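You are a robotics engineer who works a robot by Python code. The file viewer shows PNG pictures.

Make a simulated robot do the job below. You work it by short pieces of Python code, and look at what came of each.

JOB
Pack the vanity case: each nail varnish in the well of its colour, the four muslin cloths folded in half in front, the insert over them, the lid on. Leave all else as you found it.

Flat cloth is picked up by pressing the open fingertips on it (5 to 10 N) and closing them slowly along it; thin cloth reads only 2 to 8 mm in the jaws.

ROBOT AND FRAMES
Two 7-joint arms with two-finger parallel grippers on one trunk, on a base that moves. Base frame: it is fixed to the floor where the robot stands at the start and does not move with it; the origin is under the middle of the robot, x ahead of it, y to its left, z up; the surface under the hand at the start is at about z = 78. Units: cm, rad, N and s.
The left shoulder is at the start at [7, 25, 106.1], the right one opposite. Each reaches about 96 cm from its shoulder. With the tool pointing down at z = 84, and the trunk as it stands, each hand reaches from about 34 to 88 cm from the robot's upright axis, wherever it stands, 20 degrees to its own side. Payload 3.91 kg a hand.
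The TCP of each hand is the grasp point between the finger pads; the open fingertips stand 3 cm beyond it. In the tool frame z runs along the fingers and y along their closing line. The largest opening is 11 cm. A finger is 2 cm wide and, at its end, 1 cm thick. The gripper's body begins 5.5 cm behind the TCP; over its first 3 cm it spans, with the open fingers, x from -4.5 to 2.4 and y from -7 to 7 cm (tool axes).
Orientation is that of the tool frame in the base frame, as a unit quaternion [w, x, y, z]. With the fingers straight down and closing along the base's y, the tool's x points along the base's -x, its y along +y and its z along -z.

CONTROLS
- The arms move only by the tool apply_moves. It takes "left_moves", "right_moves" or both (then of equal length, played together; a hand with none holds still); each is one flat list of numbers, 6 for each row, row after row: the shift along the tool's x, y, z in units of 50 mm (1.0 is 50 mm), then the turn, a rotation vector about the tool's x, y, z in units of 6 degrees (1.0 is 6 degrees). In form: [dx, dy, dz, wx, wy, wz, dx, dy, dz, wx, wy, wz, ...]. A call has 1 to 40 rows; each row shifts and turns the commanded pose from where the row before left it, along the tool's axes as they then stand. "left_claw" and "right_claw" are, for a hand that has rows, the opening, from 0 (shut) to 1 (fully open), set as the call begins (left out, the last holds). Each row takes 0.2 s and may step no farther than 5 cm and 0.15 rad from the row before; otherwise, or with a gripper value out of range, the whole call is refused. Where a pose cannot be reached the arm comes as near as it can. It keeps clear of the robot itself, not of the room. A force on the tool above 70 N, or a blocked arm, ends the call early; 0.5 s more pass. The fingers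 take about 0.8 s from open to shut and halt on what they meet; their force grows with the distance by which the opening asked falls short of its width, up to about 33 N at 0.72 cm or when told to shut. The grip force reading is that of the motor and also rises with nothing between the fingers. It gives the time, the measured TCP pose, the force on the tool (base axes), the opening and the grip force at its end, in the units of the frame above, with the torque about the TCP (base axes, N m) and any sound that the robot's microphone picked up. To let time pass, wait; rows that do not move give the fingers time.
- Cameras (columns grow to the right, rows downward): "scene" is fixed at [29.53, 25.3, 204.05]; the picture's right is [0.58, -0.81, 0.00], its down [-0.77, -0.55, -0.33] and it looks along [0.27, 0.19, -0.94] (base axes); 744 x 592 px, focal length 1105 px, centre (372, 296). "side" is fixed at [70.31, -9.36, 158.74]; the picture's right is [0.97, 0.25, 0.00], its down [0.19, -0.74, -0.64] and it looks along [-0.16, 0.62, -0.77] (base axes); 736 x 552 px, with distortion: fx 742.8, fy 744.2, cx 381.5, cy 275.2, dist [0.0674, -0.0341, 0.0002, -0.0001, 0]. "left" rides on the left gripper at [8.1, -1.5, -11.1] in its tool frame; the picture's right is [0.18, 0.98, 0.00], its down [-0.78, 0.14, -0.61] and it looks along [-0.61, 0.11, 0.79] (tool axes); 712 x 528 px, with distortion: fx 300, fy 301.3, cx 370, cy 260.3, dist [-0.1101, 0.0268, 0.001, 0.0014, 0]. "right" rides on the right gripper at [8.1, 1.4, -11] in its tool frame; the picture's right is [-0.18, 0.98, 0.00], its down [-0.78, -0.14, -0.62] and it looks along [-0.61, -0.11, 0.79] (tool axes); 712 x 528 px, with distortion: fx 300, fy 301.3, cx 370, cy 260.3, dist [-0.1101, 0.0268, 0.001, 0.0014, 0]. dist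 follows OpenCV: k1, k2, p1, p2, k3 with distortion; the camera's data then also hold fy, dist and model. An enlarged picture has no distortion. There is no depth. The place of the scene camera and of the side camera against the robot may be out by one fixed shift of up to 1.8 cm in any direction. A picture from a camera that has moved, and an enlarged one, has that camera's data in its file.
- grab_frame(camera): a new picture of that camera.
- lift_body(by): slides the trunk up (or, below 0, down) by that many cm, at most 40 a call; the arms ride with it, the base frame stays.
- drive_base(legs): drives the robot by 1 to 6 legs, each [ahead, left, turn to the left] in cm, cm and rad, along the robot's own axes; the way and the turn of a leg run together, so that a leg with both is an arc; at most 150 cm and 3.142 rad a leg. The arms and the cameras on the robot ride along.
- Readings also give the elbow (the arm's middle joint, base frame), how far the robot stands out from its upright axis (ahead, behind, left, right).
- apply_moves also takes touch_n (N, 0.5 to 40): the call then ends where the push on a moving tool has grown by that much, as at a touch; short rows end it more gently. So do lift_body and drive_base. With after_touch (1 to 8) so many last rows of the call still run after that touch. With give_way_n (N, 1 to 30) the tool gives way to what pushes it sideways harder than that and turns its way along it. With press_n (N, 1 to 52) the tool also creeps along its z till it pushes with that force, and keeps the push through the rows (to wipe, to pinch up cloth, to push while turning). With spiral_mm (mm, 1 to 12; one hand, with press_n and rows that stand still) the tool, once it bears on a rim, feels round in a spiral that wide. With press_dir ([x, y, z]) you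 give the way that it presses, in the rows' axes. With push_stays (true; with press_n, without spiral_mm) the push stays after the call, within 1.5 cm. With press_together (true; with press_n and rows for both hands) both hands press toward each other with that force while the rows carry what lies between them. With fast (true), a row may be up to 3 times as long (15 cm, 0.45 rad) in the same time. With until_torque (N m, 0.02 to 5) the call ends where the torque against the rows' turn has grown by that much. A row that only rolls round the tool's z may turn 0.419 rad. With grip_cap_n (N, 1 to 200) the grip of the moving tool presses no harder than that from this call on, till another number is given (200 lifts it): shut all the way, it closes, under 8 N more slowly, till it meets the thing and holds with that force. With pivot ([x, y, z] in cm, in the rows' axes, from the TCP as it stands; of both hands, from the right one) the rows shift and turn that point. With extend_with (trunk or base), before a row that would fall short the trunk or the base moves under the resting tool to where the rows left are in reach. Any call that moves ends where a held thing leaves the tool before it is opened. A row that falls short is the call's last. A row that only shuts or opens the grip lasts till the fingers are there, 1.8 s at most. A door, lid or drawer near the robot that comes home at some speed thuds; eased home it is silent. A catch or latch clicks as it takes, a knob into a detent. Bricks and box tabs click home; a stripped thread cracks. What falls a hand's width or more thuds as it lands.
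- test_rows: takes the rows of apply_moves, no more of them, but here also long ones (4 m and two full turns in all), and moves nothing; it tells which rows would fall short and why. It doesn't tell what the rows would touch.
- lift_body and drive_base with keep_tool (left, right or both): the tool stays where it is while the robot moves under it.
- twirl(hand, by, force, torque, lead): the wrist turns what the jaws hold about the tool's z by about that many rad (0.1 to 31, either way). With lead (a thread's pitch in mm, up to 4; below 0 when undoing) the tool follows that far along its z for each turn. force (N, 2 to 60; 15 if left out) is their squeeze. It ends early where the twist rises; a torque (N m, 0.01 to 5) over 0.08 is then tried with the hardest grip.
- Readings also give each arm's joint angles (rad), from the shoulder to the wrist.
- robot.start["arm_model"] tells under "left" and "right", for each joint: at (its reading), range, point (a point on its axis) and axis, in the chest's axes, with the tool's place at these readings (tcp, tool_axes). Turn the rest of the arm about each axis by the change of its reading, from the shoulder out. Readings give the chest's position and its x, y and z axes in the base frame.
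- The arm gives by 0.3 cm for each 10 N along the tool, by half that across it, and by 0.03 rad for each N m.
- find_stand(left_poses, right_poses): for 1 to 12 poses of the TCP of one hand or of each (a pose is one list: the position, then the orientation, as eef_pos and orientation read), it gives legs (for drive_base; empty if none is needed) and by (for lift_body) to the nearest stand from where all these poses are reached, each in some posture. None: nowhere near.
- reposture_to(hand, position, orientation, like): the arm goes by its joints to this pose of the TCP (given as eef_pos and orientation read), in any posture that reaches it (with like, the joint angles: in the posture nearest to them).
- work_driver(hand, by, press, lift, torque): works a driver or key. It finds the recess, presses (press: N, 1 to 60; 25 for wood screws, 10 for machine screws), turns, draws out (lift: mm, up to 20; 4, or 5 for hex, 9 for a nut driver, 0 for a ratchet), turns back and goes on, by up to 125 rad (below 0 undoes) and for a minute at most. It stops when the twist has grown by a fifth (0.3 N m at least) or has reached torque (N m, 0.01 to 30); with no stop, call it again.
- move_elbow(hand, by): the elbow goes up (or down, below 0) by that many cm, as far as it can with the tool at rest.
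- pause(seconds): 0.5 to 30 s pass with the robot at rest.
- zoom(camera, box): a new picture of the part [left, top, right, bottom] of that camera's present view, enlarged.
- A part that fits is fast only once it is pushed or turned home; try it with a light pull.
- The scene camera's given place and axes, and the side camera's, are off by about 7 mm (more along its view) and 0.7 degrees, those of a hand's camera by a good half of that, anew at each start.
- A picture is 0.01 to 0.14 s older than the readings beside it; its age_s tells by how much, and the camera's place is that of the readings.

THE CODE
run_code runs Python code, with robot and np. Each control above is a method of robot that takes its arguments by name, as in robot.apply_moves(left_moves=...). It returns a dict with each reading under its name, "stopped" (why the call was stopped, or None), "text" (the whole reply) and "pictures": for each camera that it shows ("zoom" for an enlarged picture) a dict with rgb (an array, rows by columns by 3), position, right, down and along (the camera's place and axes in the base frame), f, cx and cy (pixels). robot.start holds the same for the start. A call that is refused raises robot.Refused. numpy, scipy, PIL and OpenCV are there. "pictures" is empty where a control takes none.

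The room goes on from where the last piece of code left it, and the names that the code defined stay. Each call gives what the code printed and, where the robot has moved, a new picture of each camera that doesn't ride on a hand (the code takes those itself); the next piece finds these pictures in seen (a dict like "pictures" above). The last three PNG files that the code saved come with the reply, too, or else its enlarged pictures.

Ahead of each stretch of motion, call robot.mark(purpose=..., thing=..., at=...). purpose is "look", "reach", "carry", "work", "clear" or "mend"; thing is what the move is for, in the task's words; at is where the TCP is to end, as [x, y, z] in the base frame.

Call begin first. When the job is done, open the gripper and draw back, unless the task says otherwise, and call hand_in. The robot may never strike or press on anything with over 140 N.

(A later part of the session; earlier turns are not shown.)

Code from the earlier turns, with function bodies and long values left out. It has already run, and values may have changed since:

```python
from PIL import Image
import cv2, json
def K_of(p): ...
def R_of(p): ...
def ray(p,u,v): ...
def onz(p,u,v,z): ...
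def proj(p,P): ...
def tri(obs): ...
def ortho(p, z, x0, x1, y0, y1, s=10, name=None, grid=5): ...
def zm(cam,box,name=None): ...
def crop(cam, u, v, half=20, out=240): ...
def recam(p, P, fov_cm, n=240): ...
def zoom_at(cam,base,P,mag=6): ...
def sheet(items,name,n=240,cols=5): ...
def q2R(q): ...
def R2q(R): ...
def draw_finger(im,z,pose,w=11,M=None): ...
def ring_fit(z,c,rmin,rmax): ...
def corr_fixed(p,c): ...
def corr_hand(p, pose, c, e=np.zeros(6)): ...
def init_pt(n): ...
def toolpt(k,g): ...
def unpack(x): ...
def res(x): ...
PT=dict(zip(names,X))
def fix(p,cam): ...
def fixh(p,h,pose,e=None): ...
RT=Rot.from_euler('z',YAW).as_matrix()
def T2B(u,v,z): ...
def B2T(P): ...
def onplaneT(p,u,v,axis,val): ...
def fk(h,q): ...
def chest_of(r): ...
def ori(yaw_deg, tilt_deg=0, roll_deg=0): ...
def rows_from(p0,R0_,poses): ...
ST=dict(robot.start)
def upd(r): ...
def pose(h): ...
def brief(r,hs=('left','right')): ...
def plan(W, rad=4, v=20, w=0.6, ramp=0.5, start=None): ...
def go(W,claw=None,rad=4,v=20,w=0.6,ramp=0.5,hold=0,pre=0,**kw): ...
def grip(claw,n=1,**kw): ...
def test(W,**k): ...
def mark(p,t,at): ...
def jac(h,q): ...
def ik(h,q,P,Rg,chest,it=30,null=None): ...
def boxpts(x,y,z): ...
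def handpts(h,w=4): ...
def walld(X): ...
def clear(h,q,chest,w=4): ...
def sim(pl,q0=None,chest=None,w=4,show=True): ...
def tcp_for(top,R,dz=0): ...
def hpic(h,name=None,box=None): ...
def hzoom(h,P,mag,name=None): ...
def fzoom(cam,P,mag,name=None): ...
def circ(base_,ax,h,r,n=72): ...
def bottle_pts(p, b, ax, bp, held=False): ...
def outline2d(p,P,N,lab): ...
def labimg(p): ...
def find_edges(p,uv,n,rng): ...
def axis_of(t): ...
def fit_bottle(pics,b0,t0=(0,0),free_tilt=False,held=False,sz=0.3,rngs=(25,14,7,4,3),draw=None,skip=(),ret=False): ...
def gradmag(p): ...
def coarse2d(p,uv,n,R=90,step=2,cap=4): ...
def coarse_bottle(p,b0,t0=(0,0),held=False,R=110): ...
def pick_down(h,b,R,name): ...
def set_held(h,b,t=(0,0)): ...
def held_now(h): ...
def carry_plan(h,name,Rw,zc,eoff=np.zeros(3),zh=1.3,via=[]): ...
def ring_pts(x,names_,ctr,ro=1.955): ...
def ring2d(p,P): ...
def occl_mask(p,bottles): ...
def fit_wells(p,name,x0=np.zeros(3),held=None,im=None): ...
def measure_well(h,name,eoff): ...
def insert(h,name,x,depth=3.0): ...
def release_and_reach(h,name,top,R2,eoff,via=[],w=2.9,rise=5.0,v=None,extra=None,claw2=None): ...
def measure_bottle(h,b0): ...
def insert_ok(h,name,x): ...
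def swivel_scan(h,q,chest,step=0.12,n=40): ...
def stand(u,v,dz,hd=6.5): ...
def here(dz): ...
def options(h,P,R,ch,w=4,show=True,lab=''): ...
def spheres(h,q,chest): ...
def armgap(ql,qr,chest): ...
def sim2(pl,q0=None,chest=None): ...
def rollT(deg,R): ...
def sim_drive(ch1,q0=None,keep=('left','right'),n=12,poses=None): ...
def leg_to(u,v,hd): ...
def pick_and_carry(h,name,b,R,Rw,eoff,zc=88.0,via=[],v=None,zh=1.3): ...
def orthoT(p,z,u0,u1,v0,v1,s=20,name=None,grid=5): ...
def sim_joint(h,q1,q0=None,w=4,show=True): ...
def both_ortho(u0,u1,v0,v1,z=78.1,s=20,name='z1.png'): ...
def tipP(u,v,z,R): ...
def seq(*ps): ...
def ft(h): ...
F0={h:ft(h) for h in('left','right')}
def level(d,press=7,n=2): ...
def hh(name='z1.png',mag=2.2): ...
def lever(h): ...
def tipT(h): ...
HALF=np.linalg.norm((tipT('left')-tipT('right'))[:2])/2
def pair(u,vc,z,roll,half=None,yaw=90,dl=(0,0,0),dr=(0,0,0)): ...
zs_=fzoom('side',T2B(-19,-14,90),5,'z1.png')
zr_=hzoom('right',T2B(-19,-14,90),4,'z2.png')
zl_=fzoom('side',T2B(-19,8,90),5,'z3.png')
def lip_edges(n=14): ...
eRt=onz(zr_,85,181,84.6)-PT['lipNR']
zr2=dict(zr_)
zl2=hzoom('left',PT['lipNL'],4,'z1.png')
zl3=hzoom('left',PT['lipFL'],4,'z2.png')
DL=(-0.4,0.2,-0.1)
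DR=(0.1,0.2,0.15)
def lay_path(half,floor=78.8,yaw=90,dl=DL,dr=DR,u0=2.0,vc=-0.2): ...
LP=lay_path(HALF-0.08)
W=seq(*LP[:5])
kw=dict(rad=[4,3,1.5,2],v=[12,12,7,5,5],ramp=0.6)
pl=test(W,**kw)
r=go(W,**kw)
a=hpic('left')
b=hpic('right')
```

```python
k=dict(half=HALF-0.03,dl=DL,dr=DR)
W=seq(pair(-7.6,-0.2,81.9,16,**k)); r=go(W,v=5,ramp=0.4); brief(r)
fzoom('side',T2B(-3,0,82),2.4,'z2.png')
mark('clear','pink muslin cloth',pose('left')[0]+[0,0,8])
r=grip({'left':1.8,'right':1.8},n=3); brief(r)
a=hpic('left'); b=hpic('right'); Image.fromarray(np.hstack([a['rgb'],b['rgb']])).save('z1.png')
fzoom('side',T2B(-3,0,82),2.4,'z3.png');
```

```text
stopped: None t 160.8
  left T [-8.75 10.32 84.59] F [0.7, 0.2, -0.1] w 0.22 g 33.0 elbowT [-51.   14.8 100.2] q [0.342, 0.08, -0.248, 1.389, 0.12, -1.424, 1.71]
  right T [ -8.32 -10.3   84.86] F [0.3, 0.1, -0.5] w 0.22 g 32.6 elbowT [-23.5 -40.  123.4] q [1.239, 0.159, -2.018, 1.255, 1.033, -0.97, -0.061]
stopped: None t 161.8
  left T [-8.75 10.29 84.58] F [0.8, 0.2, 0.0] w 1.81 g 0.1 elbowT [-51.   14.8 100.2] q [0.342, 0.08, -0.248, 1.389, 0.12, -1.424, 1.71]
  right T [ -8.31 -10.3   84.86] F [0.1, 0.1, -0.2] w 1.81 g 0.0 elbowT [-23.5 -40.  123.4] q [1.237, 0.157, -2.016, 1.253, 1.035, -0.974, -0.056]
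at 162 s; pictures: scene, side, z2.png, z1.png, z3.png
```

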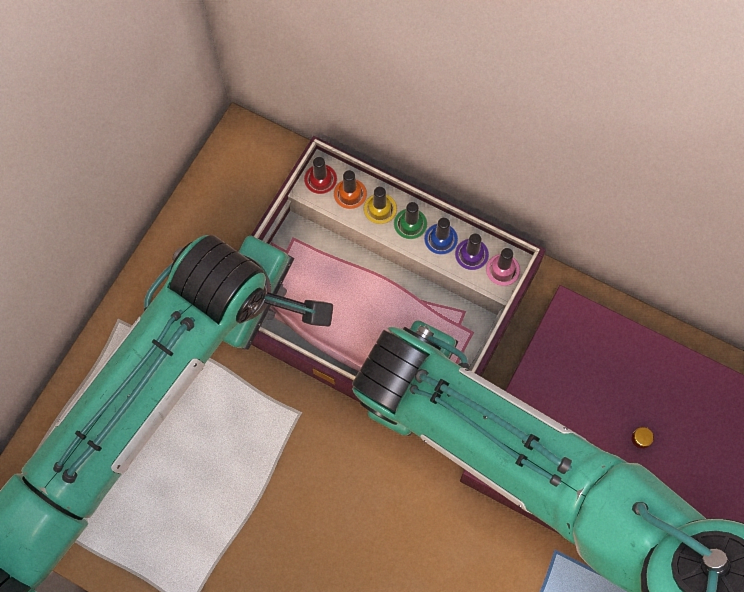

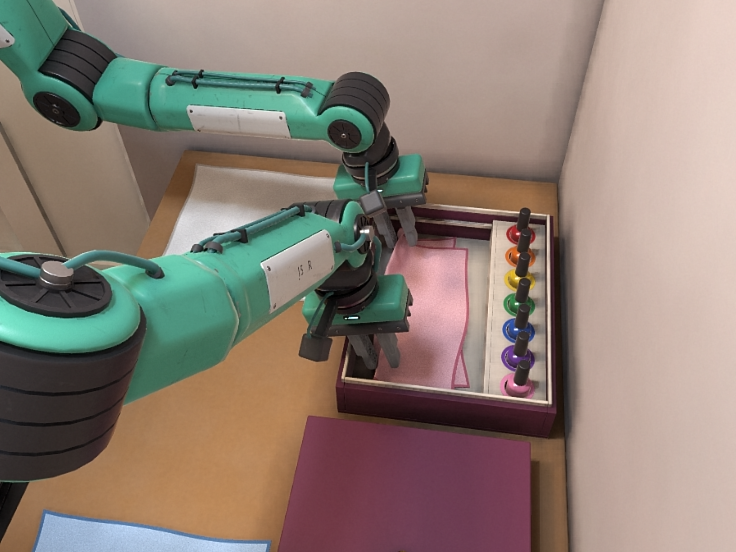

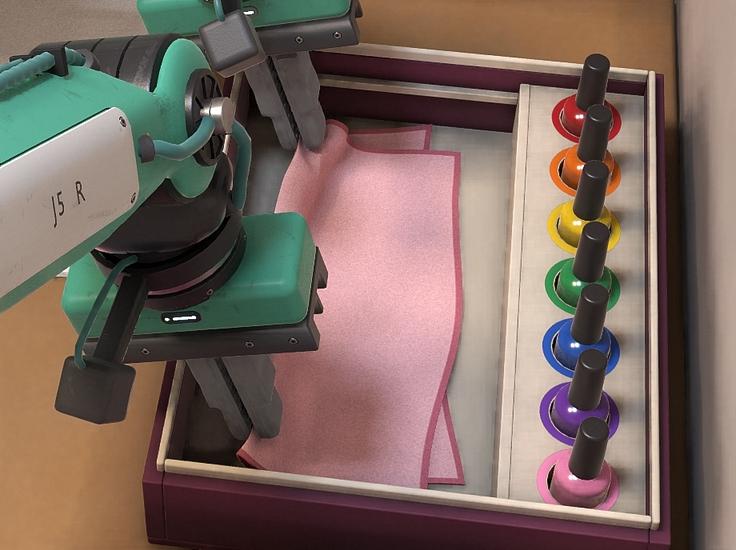

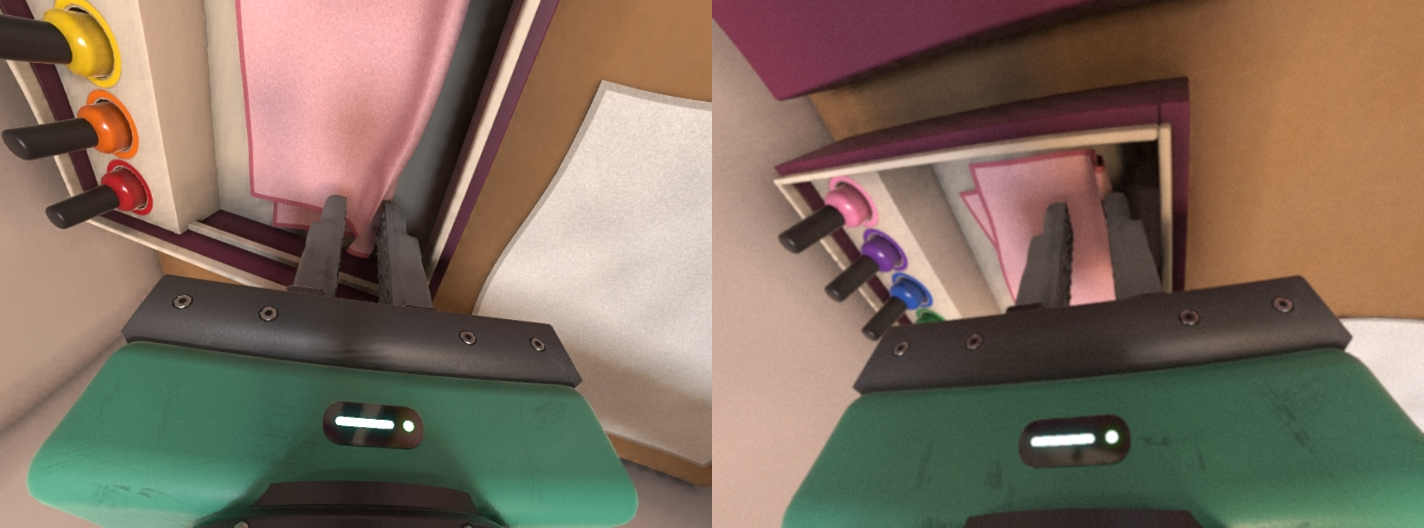

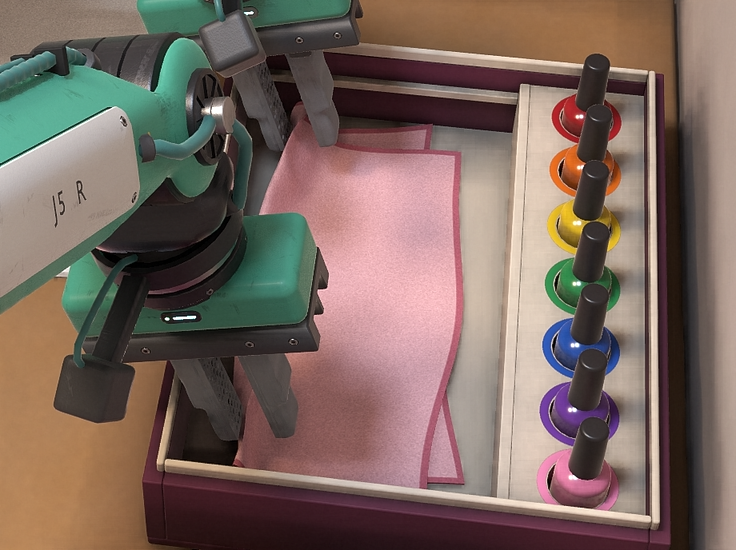

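```python
def clear(h,q,chest,w=4):
    cp,cR=chest; p,R,pts,ax=fk(h,q); Wd=lambda X:cp+X@cR.T
    S,El,Wr=Wd(pts[1]),Wd(pts[3]),Wd(pts[5]); t=np.linspace(0,1,8)[:,None]
    up=S+(El-S)*t; fo=El+(Wr-El)*t; rad=np.linspace(6.8,4.5,8)
    drum=np.array([Wr+s*1.5*(cR@ax[5]) for s in(-1,1)])
    hp=Wd(p+handpts(h,w)@R.T)
    return dict(arm=min((walld(up)-6.8).min(),(walld(fo)-rad).min()),wrist=(walld(drum)-4.3).min(),hand=walld(hp).min(),low=(fo[:,2]-rad).min(),elbow=B2T(El))
for h,q in(('left',[0.005,0.734,-0.679,-0.004]),('right',[-0.003,0.736,-0.677,0.002])): print(h,(q2R(q)[:,2]@RT).round(4))
RL=rollT(np.degrees(0.012),ori(90)); RR=rollT(np.degrees(-0.005),ori(90))
def up_from(h,dz,du=0): P,R=pose(h); return (P+RT@np.array([du,0,dz]),R)
PLh=tipP(-29.75,21.9,79.1,RL); PRh=tipP(-29.15,2.3,79.4,RR)
W={'left':[up_from('left',7.5),(tipP(-23,19,87,rollT(10,RL)),rollT(10,RL)),(PLh+[0,0,2.5],rollT(2,RL)),(PLh,RL)],'right':[up_from('right',7.5),(tipP(-22.6,-1.2,87,rollT(10,RR)),rollT(10,RR)),(PRh+[0,0,2.5],rollT(2,RR)),(PRh,RR)]}
kw=dict(rad=[3,5,2],v=[10,18,16,8]); pl=test(W,**kw); sim(pl); sim2(pl)
```

```text
left [-0.013 -0.001 -1.   ]
right [ 0.007  0.001 -1.   ]
16 rows: every row is in reach
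left err 0.000 {'arm': 1.0, 'wrist': 1.6, 'hand': 2.8, 'low': 91.9} elbow [-67.   22.2  99. ] q [-0.06  0.3  -0.07  1.77  0.3  -1.67  1.6 ]
right err 0.000 {'arm': 22.5, 'wrist': 22.2, 'hand': 18.1, 'low': 96.9} elbow [-26.7 -30.7 118. ] q [ 1.09 -0.08 -1.99  1.32  1.16 -1.13  0.12]
arm gap min 3.2 end 3.2
at 162 s; pictures: scene, side
```

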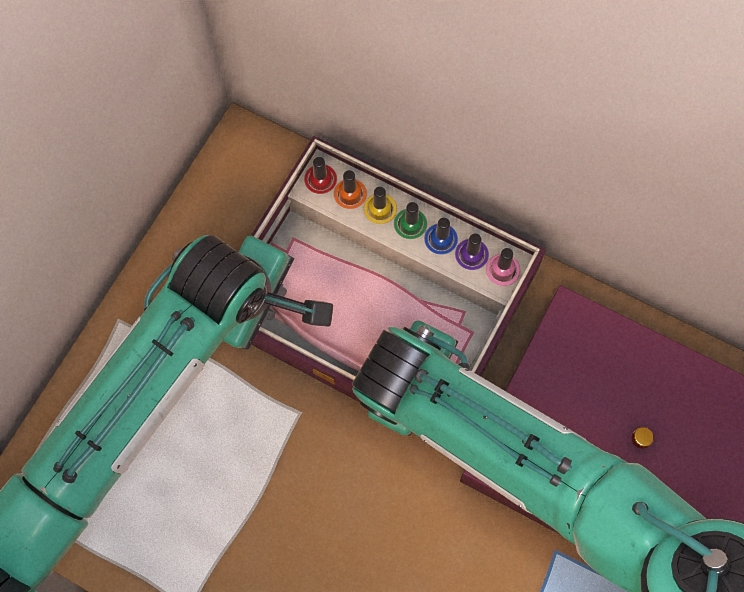

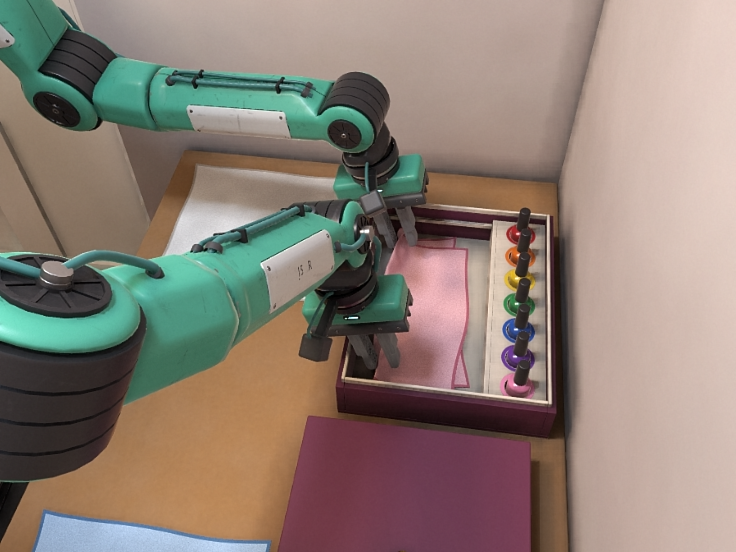

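```python
RL=rollT(np.degrees(-0.012),ori(90)); RR=rollT(np.degrees(0.006),ori(90))
PLh=tipP(-29.75,21.9,79.1,RL); PRh=tipP(-29.15,2.3,79.4,RR)
def Wwhite(): return {'left':[up_from('left',7.5),(tipP(-23,19,87,rollT(10,RL)),rollT(10,RL)),(PLh+[0,0,2.5],rollT(2,RL)),(PLh,RL)],'right':[up_from('right',7.5),(tipP(-22.6,-1.2,87,rollT(10,RR)),rollT(10,RR)),(PRh+[0,0,2.5],rollT(2,RR)),(PRh,RR)]}
pl=plan(Wwhite(),**kw)
for qq in swivel_scan('left',ST['left_joint angles'],chest_of(ST),0.1):
    c=clear('left',qq,chest_of(ST))
    if 2<c['elbow'][1]<16 and c['elbow'][2]<105: print(c['elbow'].round(2),end=' '); sim({'left':pl['left']},{'left':qq})
```

```text
[-50.83  14.76 100.28] left err 0.000 {'arm': 1.0, 'wrist': 1.6, 'hand': 2.8, 'low': 91.9} elbow [-66.5  22.2  98.9] q [-0.04  0.3  -0.07  1.75  0.3  -1.69  1.6 ]
[-50.99  13.1  100.06] left err 0.000 {'arm': 2.6, 'wrist': 1.6, 'hand': 2.8, 'low': 91.4} elbow [-66.4  20.   98.3] q [-0.05  0.24 -0.02  1.75  0.24 -1.71  1.53]
[-51.07  11.43  99.95] left err 0.000 {'arm': 2.9, 'wrist': 1.6, 'hand': 2.8, 'low': 91.0} elbow [-66.2  17.8  97.8] q [-0.04  0.18  0.04  1.75  0.18 -1.72  1.47]
[-51.09   9.74  99.94] left err 0.000 {'arm': 2.9, 'wrist': 1.6, 'hand': 2.8, 'low': 90.7} elbow [-65.8  15.6  97.5] q [-0.04  0.12  0.09  1.75  0.12 -1.73  1.41]
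[-51.04   8.06 100.04] left err 0.000 {'arm': 2.9, 'wrist': 1.6, 'hand': 2.8, 'low': 90.5} elbow [-65.4  13.4  97.3] q [-0.03  0.06  0.14  1.75  0.07 -1.74  1.34]
[-50.93   6.4  100.23] left err 0.000 {'arm': 2.9, 'wrist': 1.7, 'hand': 2.8, 'low': 90.4} elbow [-64.8  11.3  97.2] q [-0.02  0.    0.2   1.75  0.01 -1.74  1.28]
[-50.75   4.75 100.53] left err 0.000 {'arm': 2.9, 'wrist': 1.7, 'hand': 2.8, 'low': 90.4} elbow [-64.1   9.2  97.2] q [-0.01 -0.05  0.25  1.75 -0.05 -1.74  1.22]
[-50.5    3.15 100.92] left err 0.000 {'arm': 2.9, 'wrist': 1.7, 'hand': 2.8, 'low': 90.6} elbow [-63.3   7.2  97.4] q [ 0.   -0.11  0.3   1.75 -0.11 -1.74  1.15]
at 162 s; pictures: none, as the robot has not moved
```

```python
mark('reach','white muslin cloth',PLh-[0,0,1.3])
try:
    r=upd(robot.move_elbow(hand='left',by=-1)); brief(r,['left'])
except robot.Refused as e: print('refused',e)
pl=test(Wwhite(),**kw); sim(pl); sim2(pl)
```

```text
stopped: None t 162.3
  left T [-8.76 10.29 84.58] F [0.7, 0.2, 0.1] w 1.81 g 0.1 elbowT [-51.   14.8 100.2] q [0.342, 0.08, -0.248, 1.389, 0.12, -1.424, 1.71]
16 rows: every row is in reach
left err 0.000 {'arm': 1.0, 'wrist': 1.6, 'hand': 2.8, 'low': 91.9} elbow [-66.5  22.2  98.9] q [-0.04  0.3  -0.07  1.75  0.3  -1.69  1.6 ]
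right err 0.000 {'arm': 22.5, 'wrist': 22.2, 'hand': 18.1, 'low': 96.9} elbow [-26.7 -30.7 118. ] q [ 1.09 -0.08 -1.99  1.32  1.14 -1.13  0.14]
arm gap min 3.3 end 3.3
at 162 s; pictures: scene, side
```

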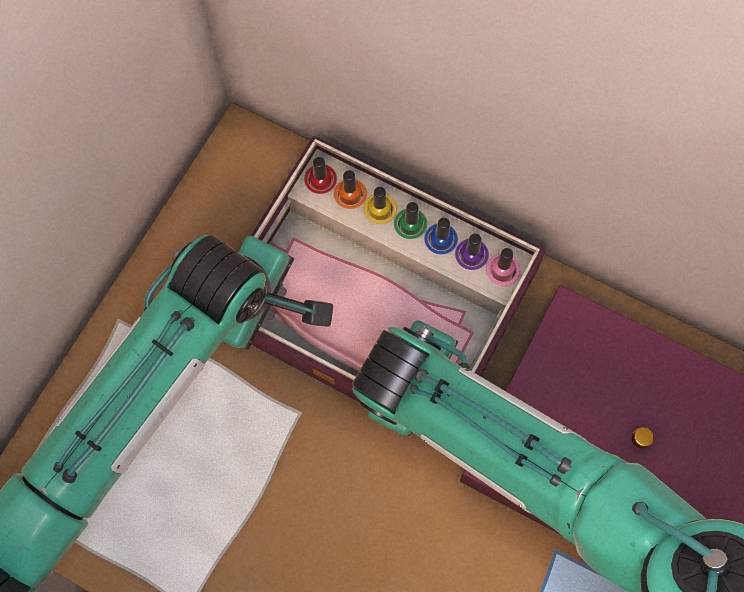

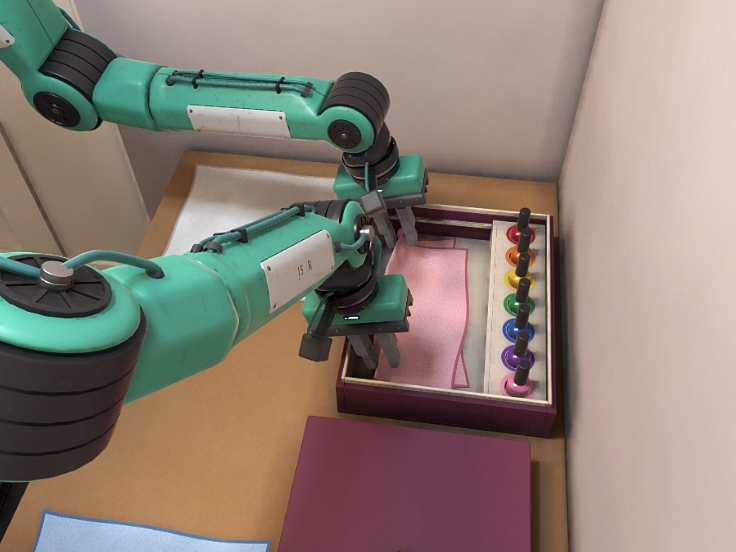

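```python
mark('clear','pink muslin cloth',pose('left')[0]+[0,0,7.5])
W={h:[up_from(h,6),(pose(h)[0]+RT@np.array([-4,2,7.5]),pose(h)[1])] for h in('left','right')}
r=go(W,rad=2.5,v=[10,14]); brief(r)
sA=fzoom('side',T2B(-3,0,81),2.4,'z1.png')
Rm=rollT(8,RL); Pm=tipP(-26.5,19.8,85,Rm)
qn=np.array(ST['left_joint angles'])
for Pp,Rr_ in plan({'left':[(Pm,Rm)]})['left']: qn,e=ik('left',qn,Pp,Rr_,chest_of(ST))
qn=min(swivel_scan('left',qn,chest_of(ST),0.05),key=lambda q:abs(clear('left',q,chest_of(ST))['elbow'][1]-12.5)+max(0,clear('left',q,chest_of(ST))['elbow'][2]-103))
print(qn.round(2)); sim_joint('left',qn)
```

```text
stopped: None t 164.2
  left T [-12.78  12.33  92.14] F [0.7, 0.0, 0.0] w 1.81 g 0.0 elbowT [-53.5  16.5  99.5] q [0.281, 0.127, -0.202, 1.681, 0.152, -1.649, 1.702]
  right T [-12.28  -8.3   92.44] F [0.1, -0.6, -0.6] w 1.81 g 0.0 elbowT [-22.2 -41.1 127.7] q [1.351, 0.187, -1.984, 1.501, 1.045, -1.117, 0.079]
[-0.01  0.04  0.12  1.89  0.07 -1.76  1.37]
   [-13.  12.  92.] [-53.  16. 100.]
   [-15.  14.  91.] [-55.  16.  99.]
   [-18.  15.  91.] [-58.  15.  98.]
   [-21.  17.  90.] [-60.  14.  98.]
   [-24.  18.  89.] [-62.  13.  97.]
   [-27.  20.  88.] [-64.  12.  97.]
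{'arm': 5.0, 'wrist': 3.7, 'hand': 4.9, 'low': 90.4} dev 0.3 lowest 84.6 gap 4.1
at 164 s; pictures: scene, side, z1.png
```

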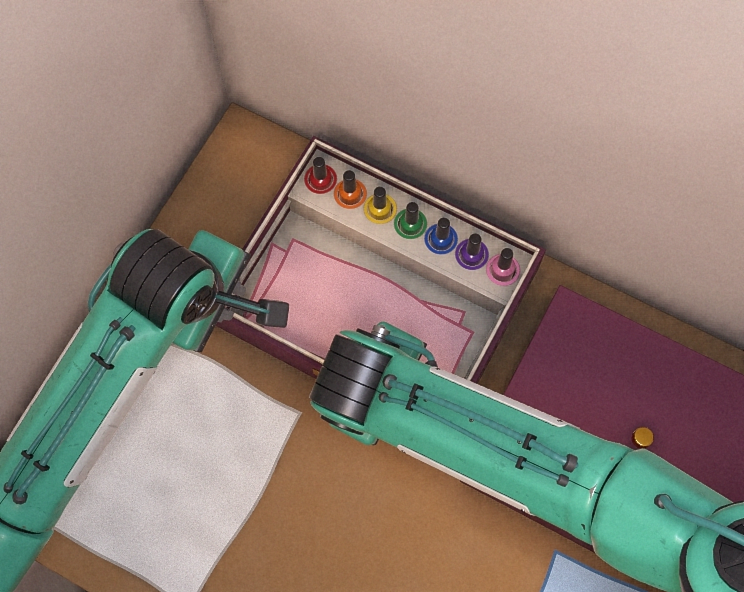

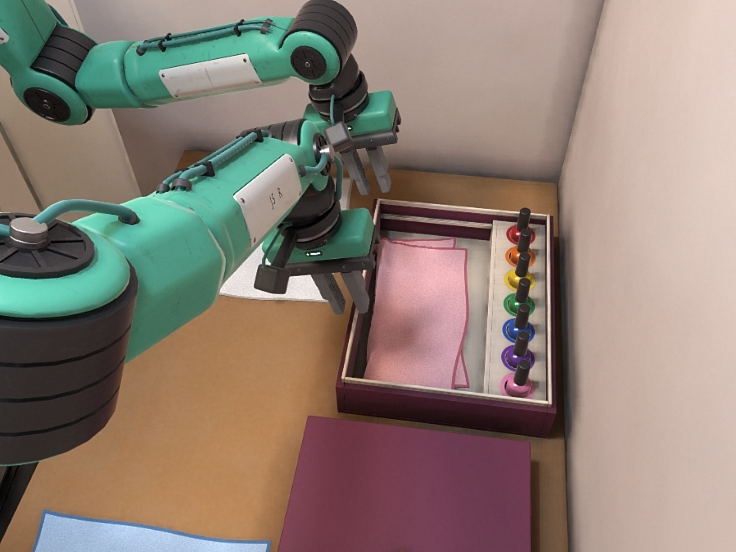

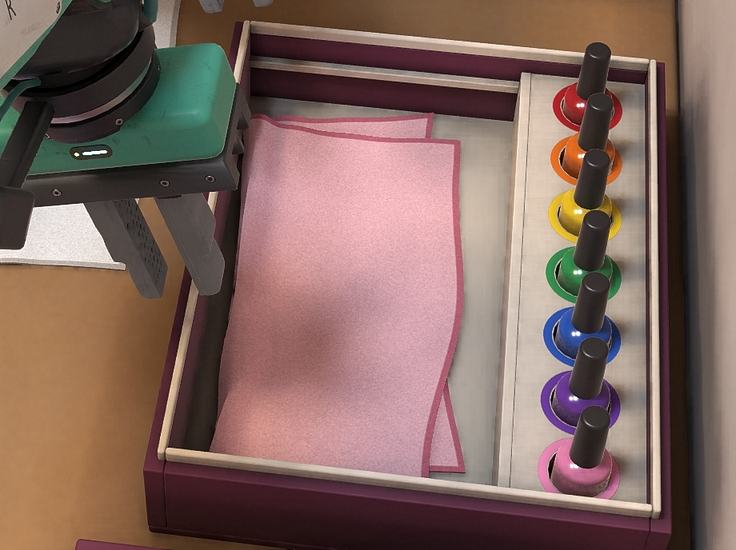

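```python
mark('reach','white muslin cloth',PLh-[0,0,1.3])
r=upd(robot.reposture_to(hand='left',position=[float(x) for x in Pm],orientation=R2q(Rm),like=[float(x) for x in qn])); brief(r,['left'])
a=orthoT(hpic('left'),77.9,-46,-13,-3,31,20); Image.fromarray(a).save('z1.png')
W={'left':[(tipP(-28,20.8,83.5,rollT(5,RL)),rollT(5,RL)),(PLh+[0,0,2.5],rollT(2,RL)),(PLh,RL)],'right':[(tipP(-22.6,-1.2,86,rollT(10,RR)),rollT(10,RR)),(PRh+[0,0,2.5],rollT(2,RR)),(PRh,RR)]}
kw=dict(rad=[5,2],v=[18,16,8]); pl=test(W,**kw); sim(pl); sim2(pl)
```

```text
stopped: None t 165.5
  left T [-26.87  19.81  88.  ] F [0.6, 0.4, 0.1] w 1.81 g 0.0 elbowT [-64.5  11.8  97.2] q [-0.012, 0.017, 0.134, 1.904, 0.052, -1.768, 1.354]
11 rows: every row is in reach
left err 0.000 {'arm': 2.9, 'wrist': 1.7, 'hand': 2.8, 'low': 90.4} elbow [-65.3  13.   97.3] q [-0.03  0.05  0.15  1.75  0.06 -1.74  1.33]
right err 0.000 {'arm': 22.5, 'wrist': 22.5, 'hand': 22.4, 'low': 96.9} elbow [-26.8 -30.7 118. ] q [ 1.09 -0.08 -1.99  1.32  1.14 -1.13  0.13]
arm gap min 3.3 end 3.3
at 166 s; pictures: scene, side, z1.png
```

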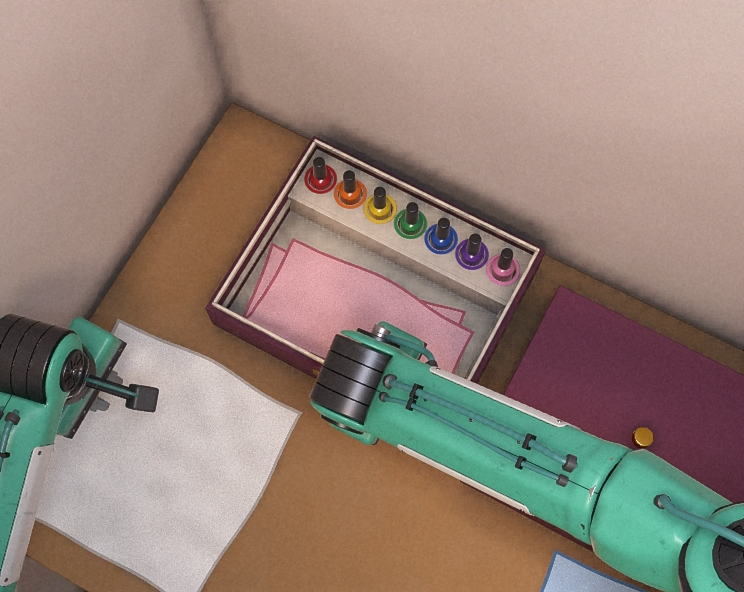

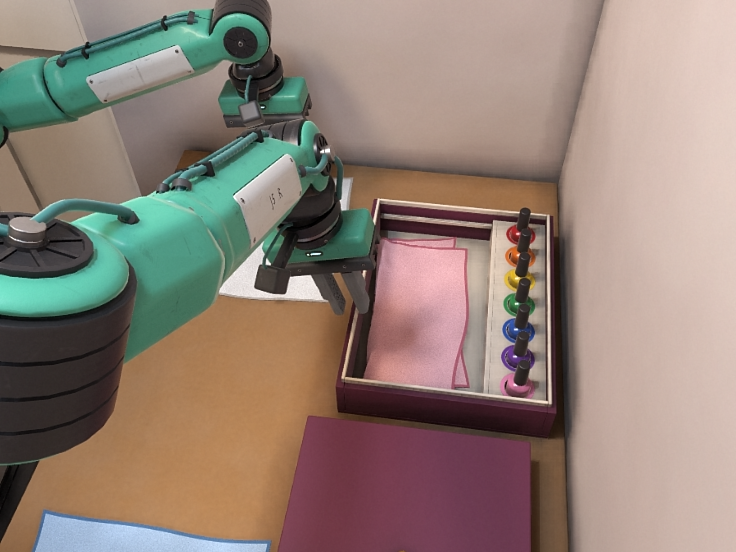

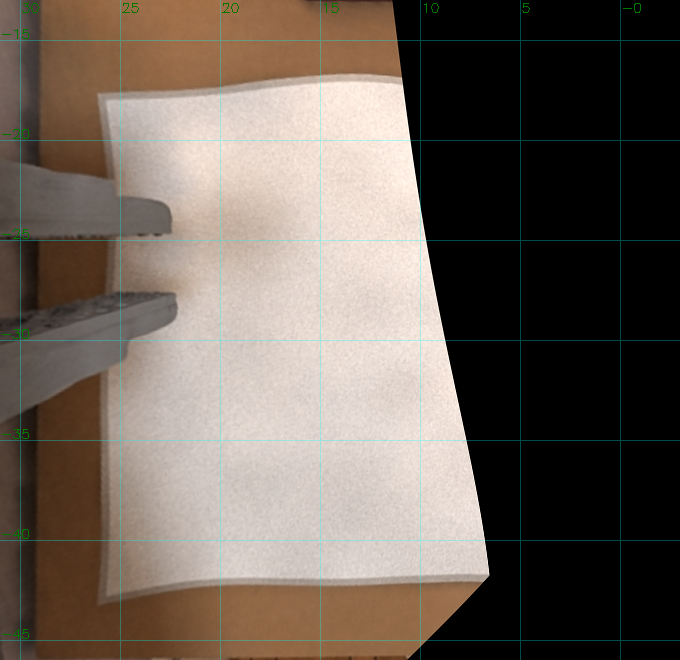

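```python
PLh=tipP(-30.0,22.0,79.0,RL)
W={'left':[(tipP(-28,20.8,83.5,rollT(5,RL)),rollT(5,RL)),(PLh+[0,0,2.5],rollT(2,RL)),(PLh,RL)],'right':[(tipP(-22.6,-1.2,86,rollT(10,RR)),rollT(10,RR)),(PRh+[0,0,2.5],rollT(2,RR)),(PRh,RR)]}
r=go(W,claw={'left':4.6,'right':4.6},**kw); brief(r); print(tipT('left'),tipT('right'))
a=orthoT(hpic('left'),77.85,-46,-13,8,31,25); b=orthoT(hpic('right'),78.2,-46,-13,-6,17,25); Image.fromarray(np.hstack([a,b])).save('z1.png')
sA=fzoom('scene',T2B(-3,0,80),2.4); orthoT(sA,79.2,-14,6,-17,17,25,'z2.png');
```

```text
stopped: None t 168.6
  left T [-29.98  22.13  81.99] F [0.2, 0.6, 0.2] w 4.62 g 0.1 elbowT [-65.8  12.9  97.2] q [-0.04, 0.049, 0.161, 1.765, 0.052, -1.744, 1.326]
  right T [-29.17   2.15  82.36] F [0.5, 0.1, -0.5] w 4.62 g 0.0 elbowT [-26.8 -31.  118.1] q [1.093, -0.073, -1.993, 1.344, 1.129, -1.127, 0.145]
[-30.022  22.127  78.99 ] [-29.132   2.159  79.36 ]
at 169 s; pictures: scene, side, z1.png, z2.png
```

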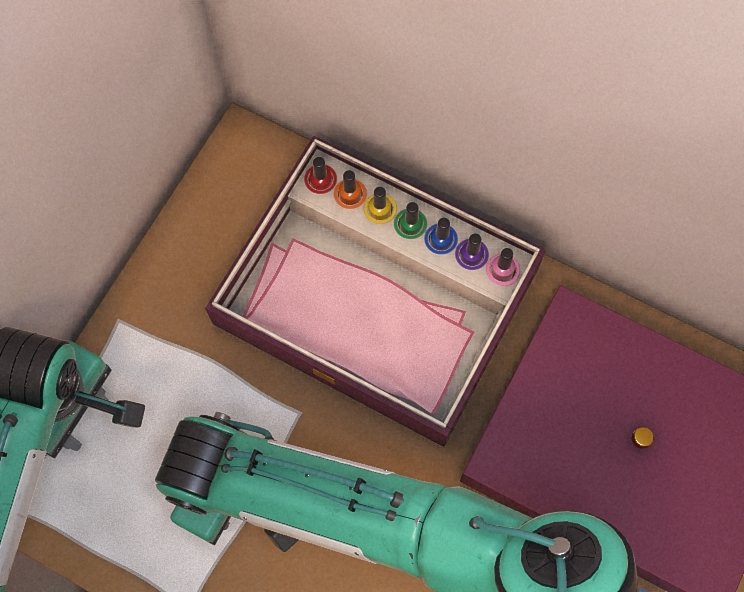

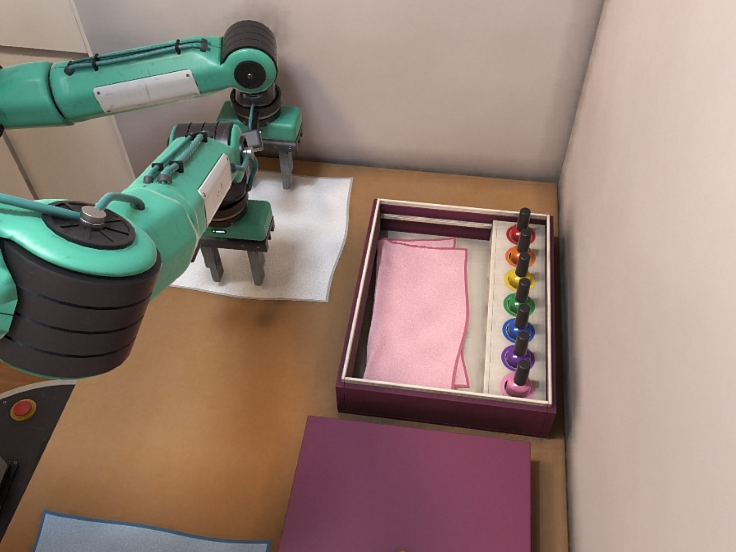

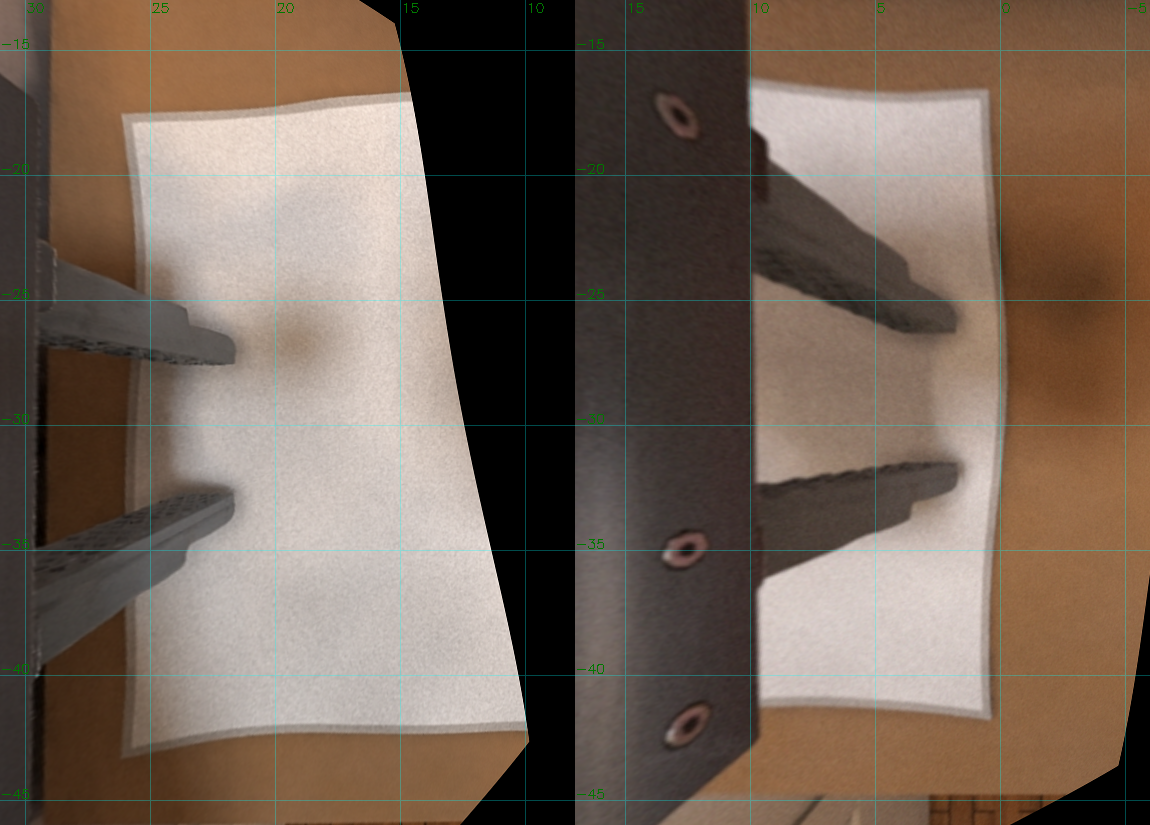

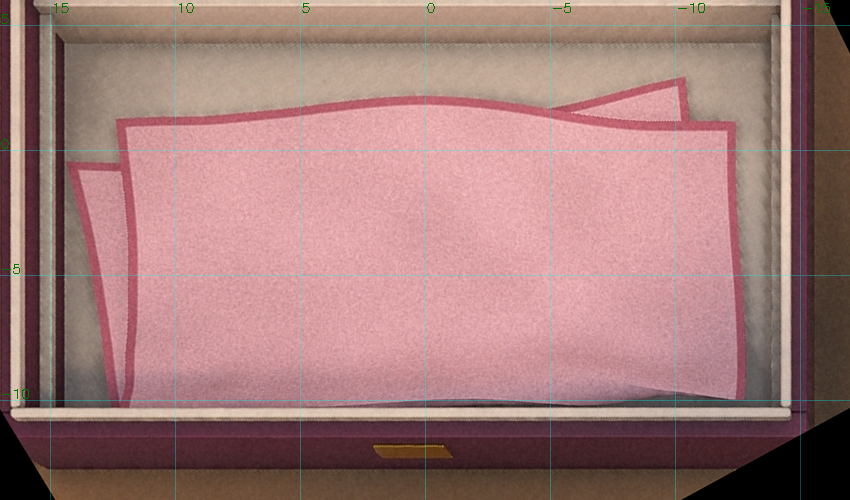

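```python
def press_down(d,name):
    global F0
    F0={h:ft(h) for h in('left','right')}
    W={h:[(pose(h)[0]+RT@np.array([d[h][0],d[h][1],-0.55]),pose(h)[1])] for h in F0}
    mark('work',name+' muslin cloth',pose('left')[0]-[0,0,1.1])
    r=go(W,v=3,ramp=0.2,hold=3,press_n=7.5); print(r['t'],r['stopped'],[(tipT(h).round(2),lever(h)) for h in F0])
press_down({'left':(-0.35,0),'right':(-0.38,0)},'white')
```

```text
170.0 None [(array([-30.22,  22.09,  78.15]), (0.77, 7.0)), (array([-29.42,   2.2 ,  78.25]), (1.72, 8.1))]
at 170 s; pictures: scene, side
```

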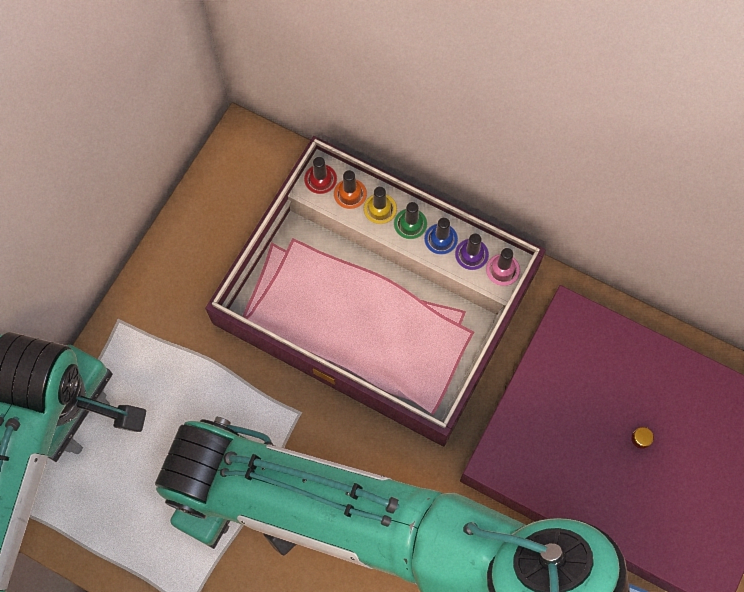

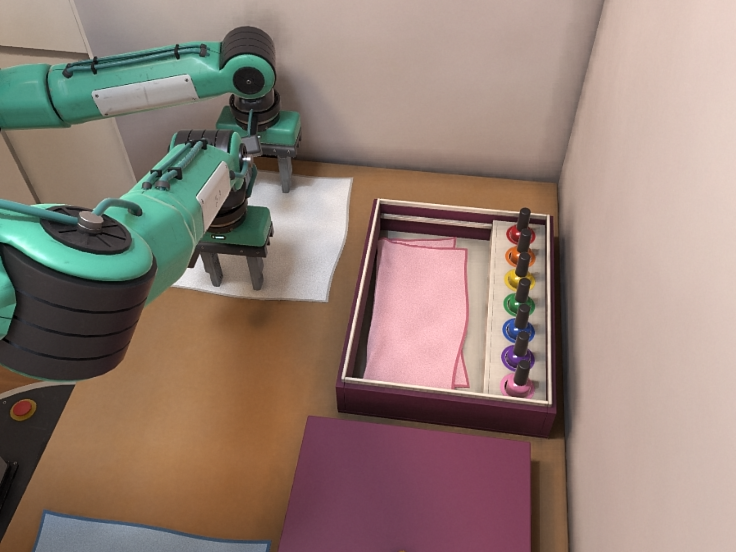

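```python
def show_grip(r): print(r['t'],r['stopped'],[(ST[h+'_gripper_width'],ST[h+'_gripper_force'],lever(h),ST[h+'_eef_pos'][2]) for h in F0])
r=level({'left':-0.003,'right':-0.007},press=7.5); show_grip(r)
if max(abs(lever(h)[0]) for h in F0)<1.1:
    r=grip({'left':0,'right':0},n=2,press_n=7.5,grip_cap_n=30); show_grip(r)
hh()
```

```text
170.8 None [(4.62, 0.0, (1.22, 6.8), 81.15), (4.59, 0.1, (1.5, 7.8), 81.24)]
at 171 s; pictures: scene, side, z1.png
```

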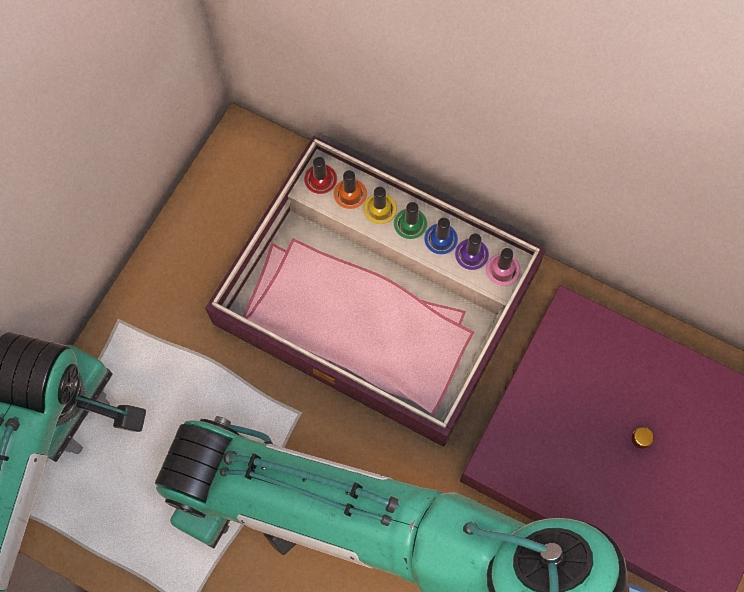

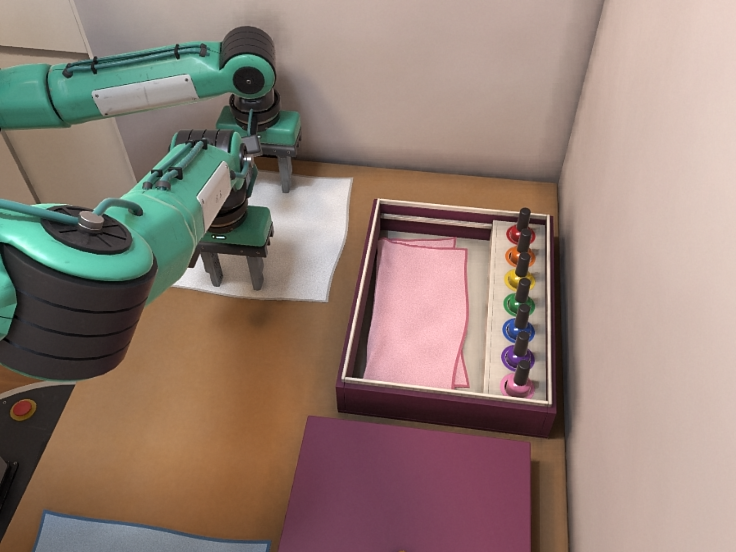

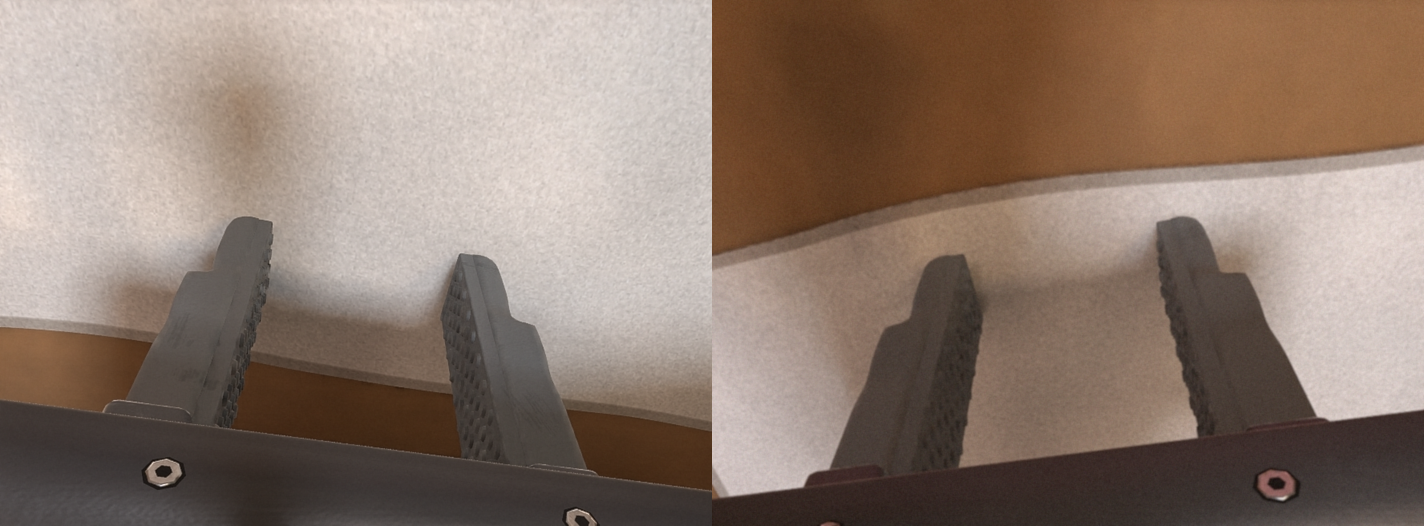

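```python
r=level({'left':-0.007,'right':-0.008},press=7.5); show_grip(r); print([(pose(h)[1][:,2]@RT).round(4) for h in F0],[ft(h) for h in F0])
if max(abs(lever(h)[0]) for h in F0)<1.1:
    r=grip({'left':0,'right':0},n=2,press_n=7.5,grip_cap_n=30); show_grip(r)
hh()
```

```text
171.6 None [(4.62, 0.2, (-1.9, 6.7), 81.15), (4.59, 0.1, (-1.9, 7.2), 81.23)]
[array([-0.015,  0.005, -1.   ]), array([-0.001,  0.002, -1.   ])] [(array([-0.6, -0.4, -6.9]), array([ 0.09,  0.02, -0.  ])), (array([ 0.6, -1.6, -6.7]), array([0.11, 0.04, 0.01]))]
at 172 s; pictures: scene, side, z1.png
```

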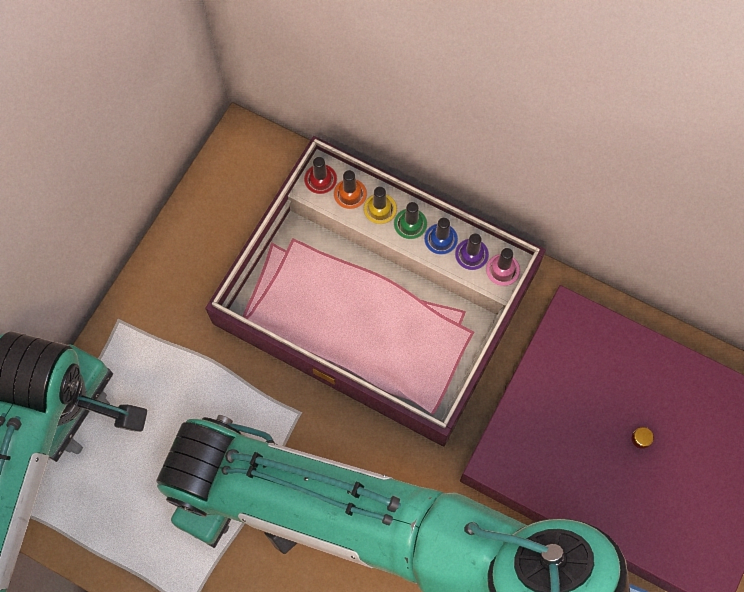

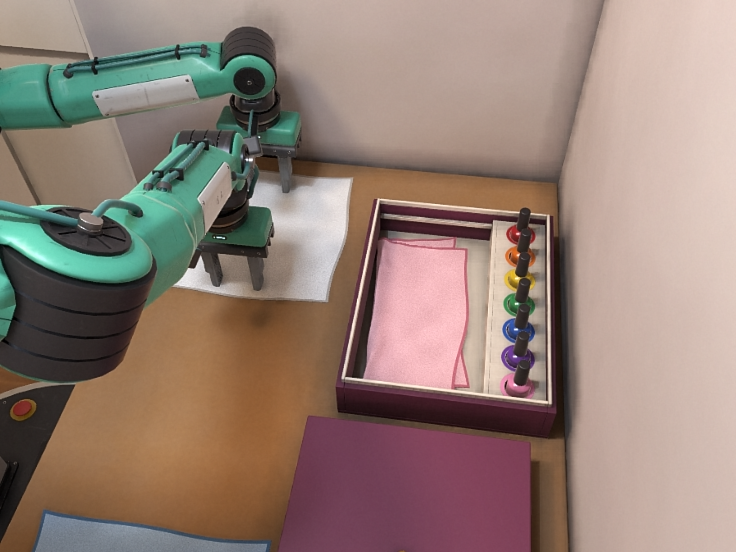

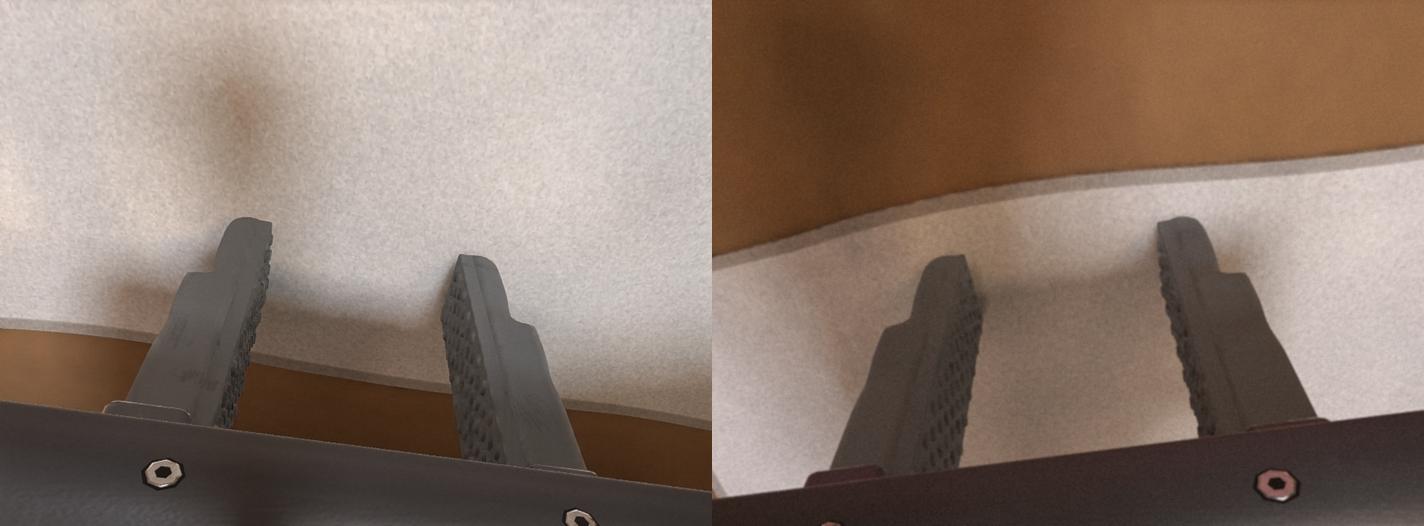

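```python
r=level({'left':0.005,'right':0.005},press=7.5,n=1); show_grip(r); print([(pose(h)[1][:,2]@RT).round(4) for h in F0])
if max(abs(lever(h)[0]) for h in F0)<1.3:
    r=grip({'left':0,'right':0},n=2,press_n=7.5,grip_cap_n=30); show_grip(r)
hh()
```

```text
172.2 None [(4.62, 0.0, (-1.76, 7.2), 81.15), (4.59, 0.1, (-0.85, 6.8), 81.23)]
[array([-0.015,  0.005, -1.   ]), array([ 0.,  0., -1.])]
at 172 s; pictures: scene, side, z1.png
```

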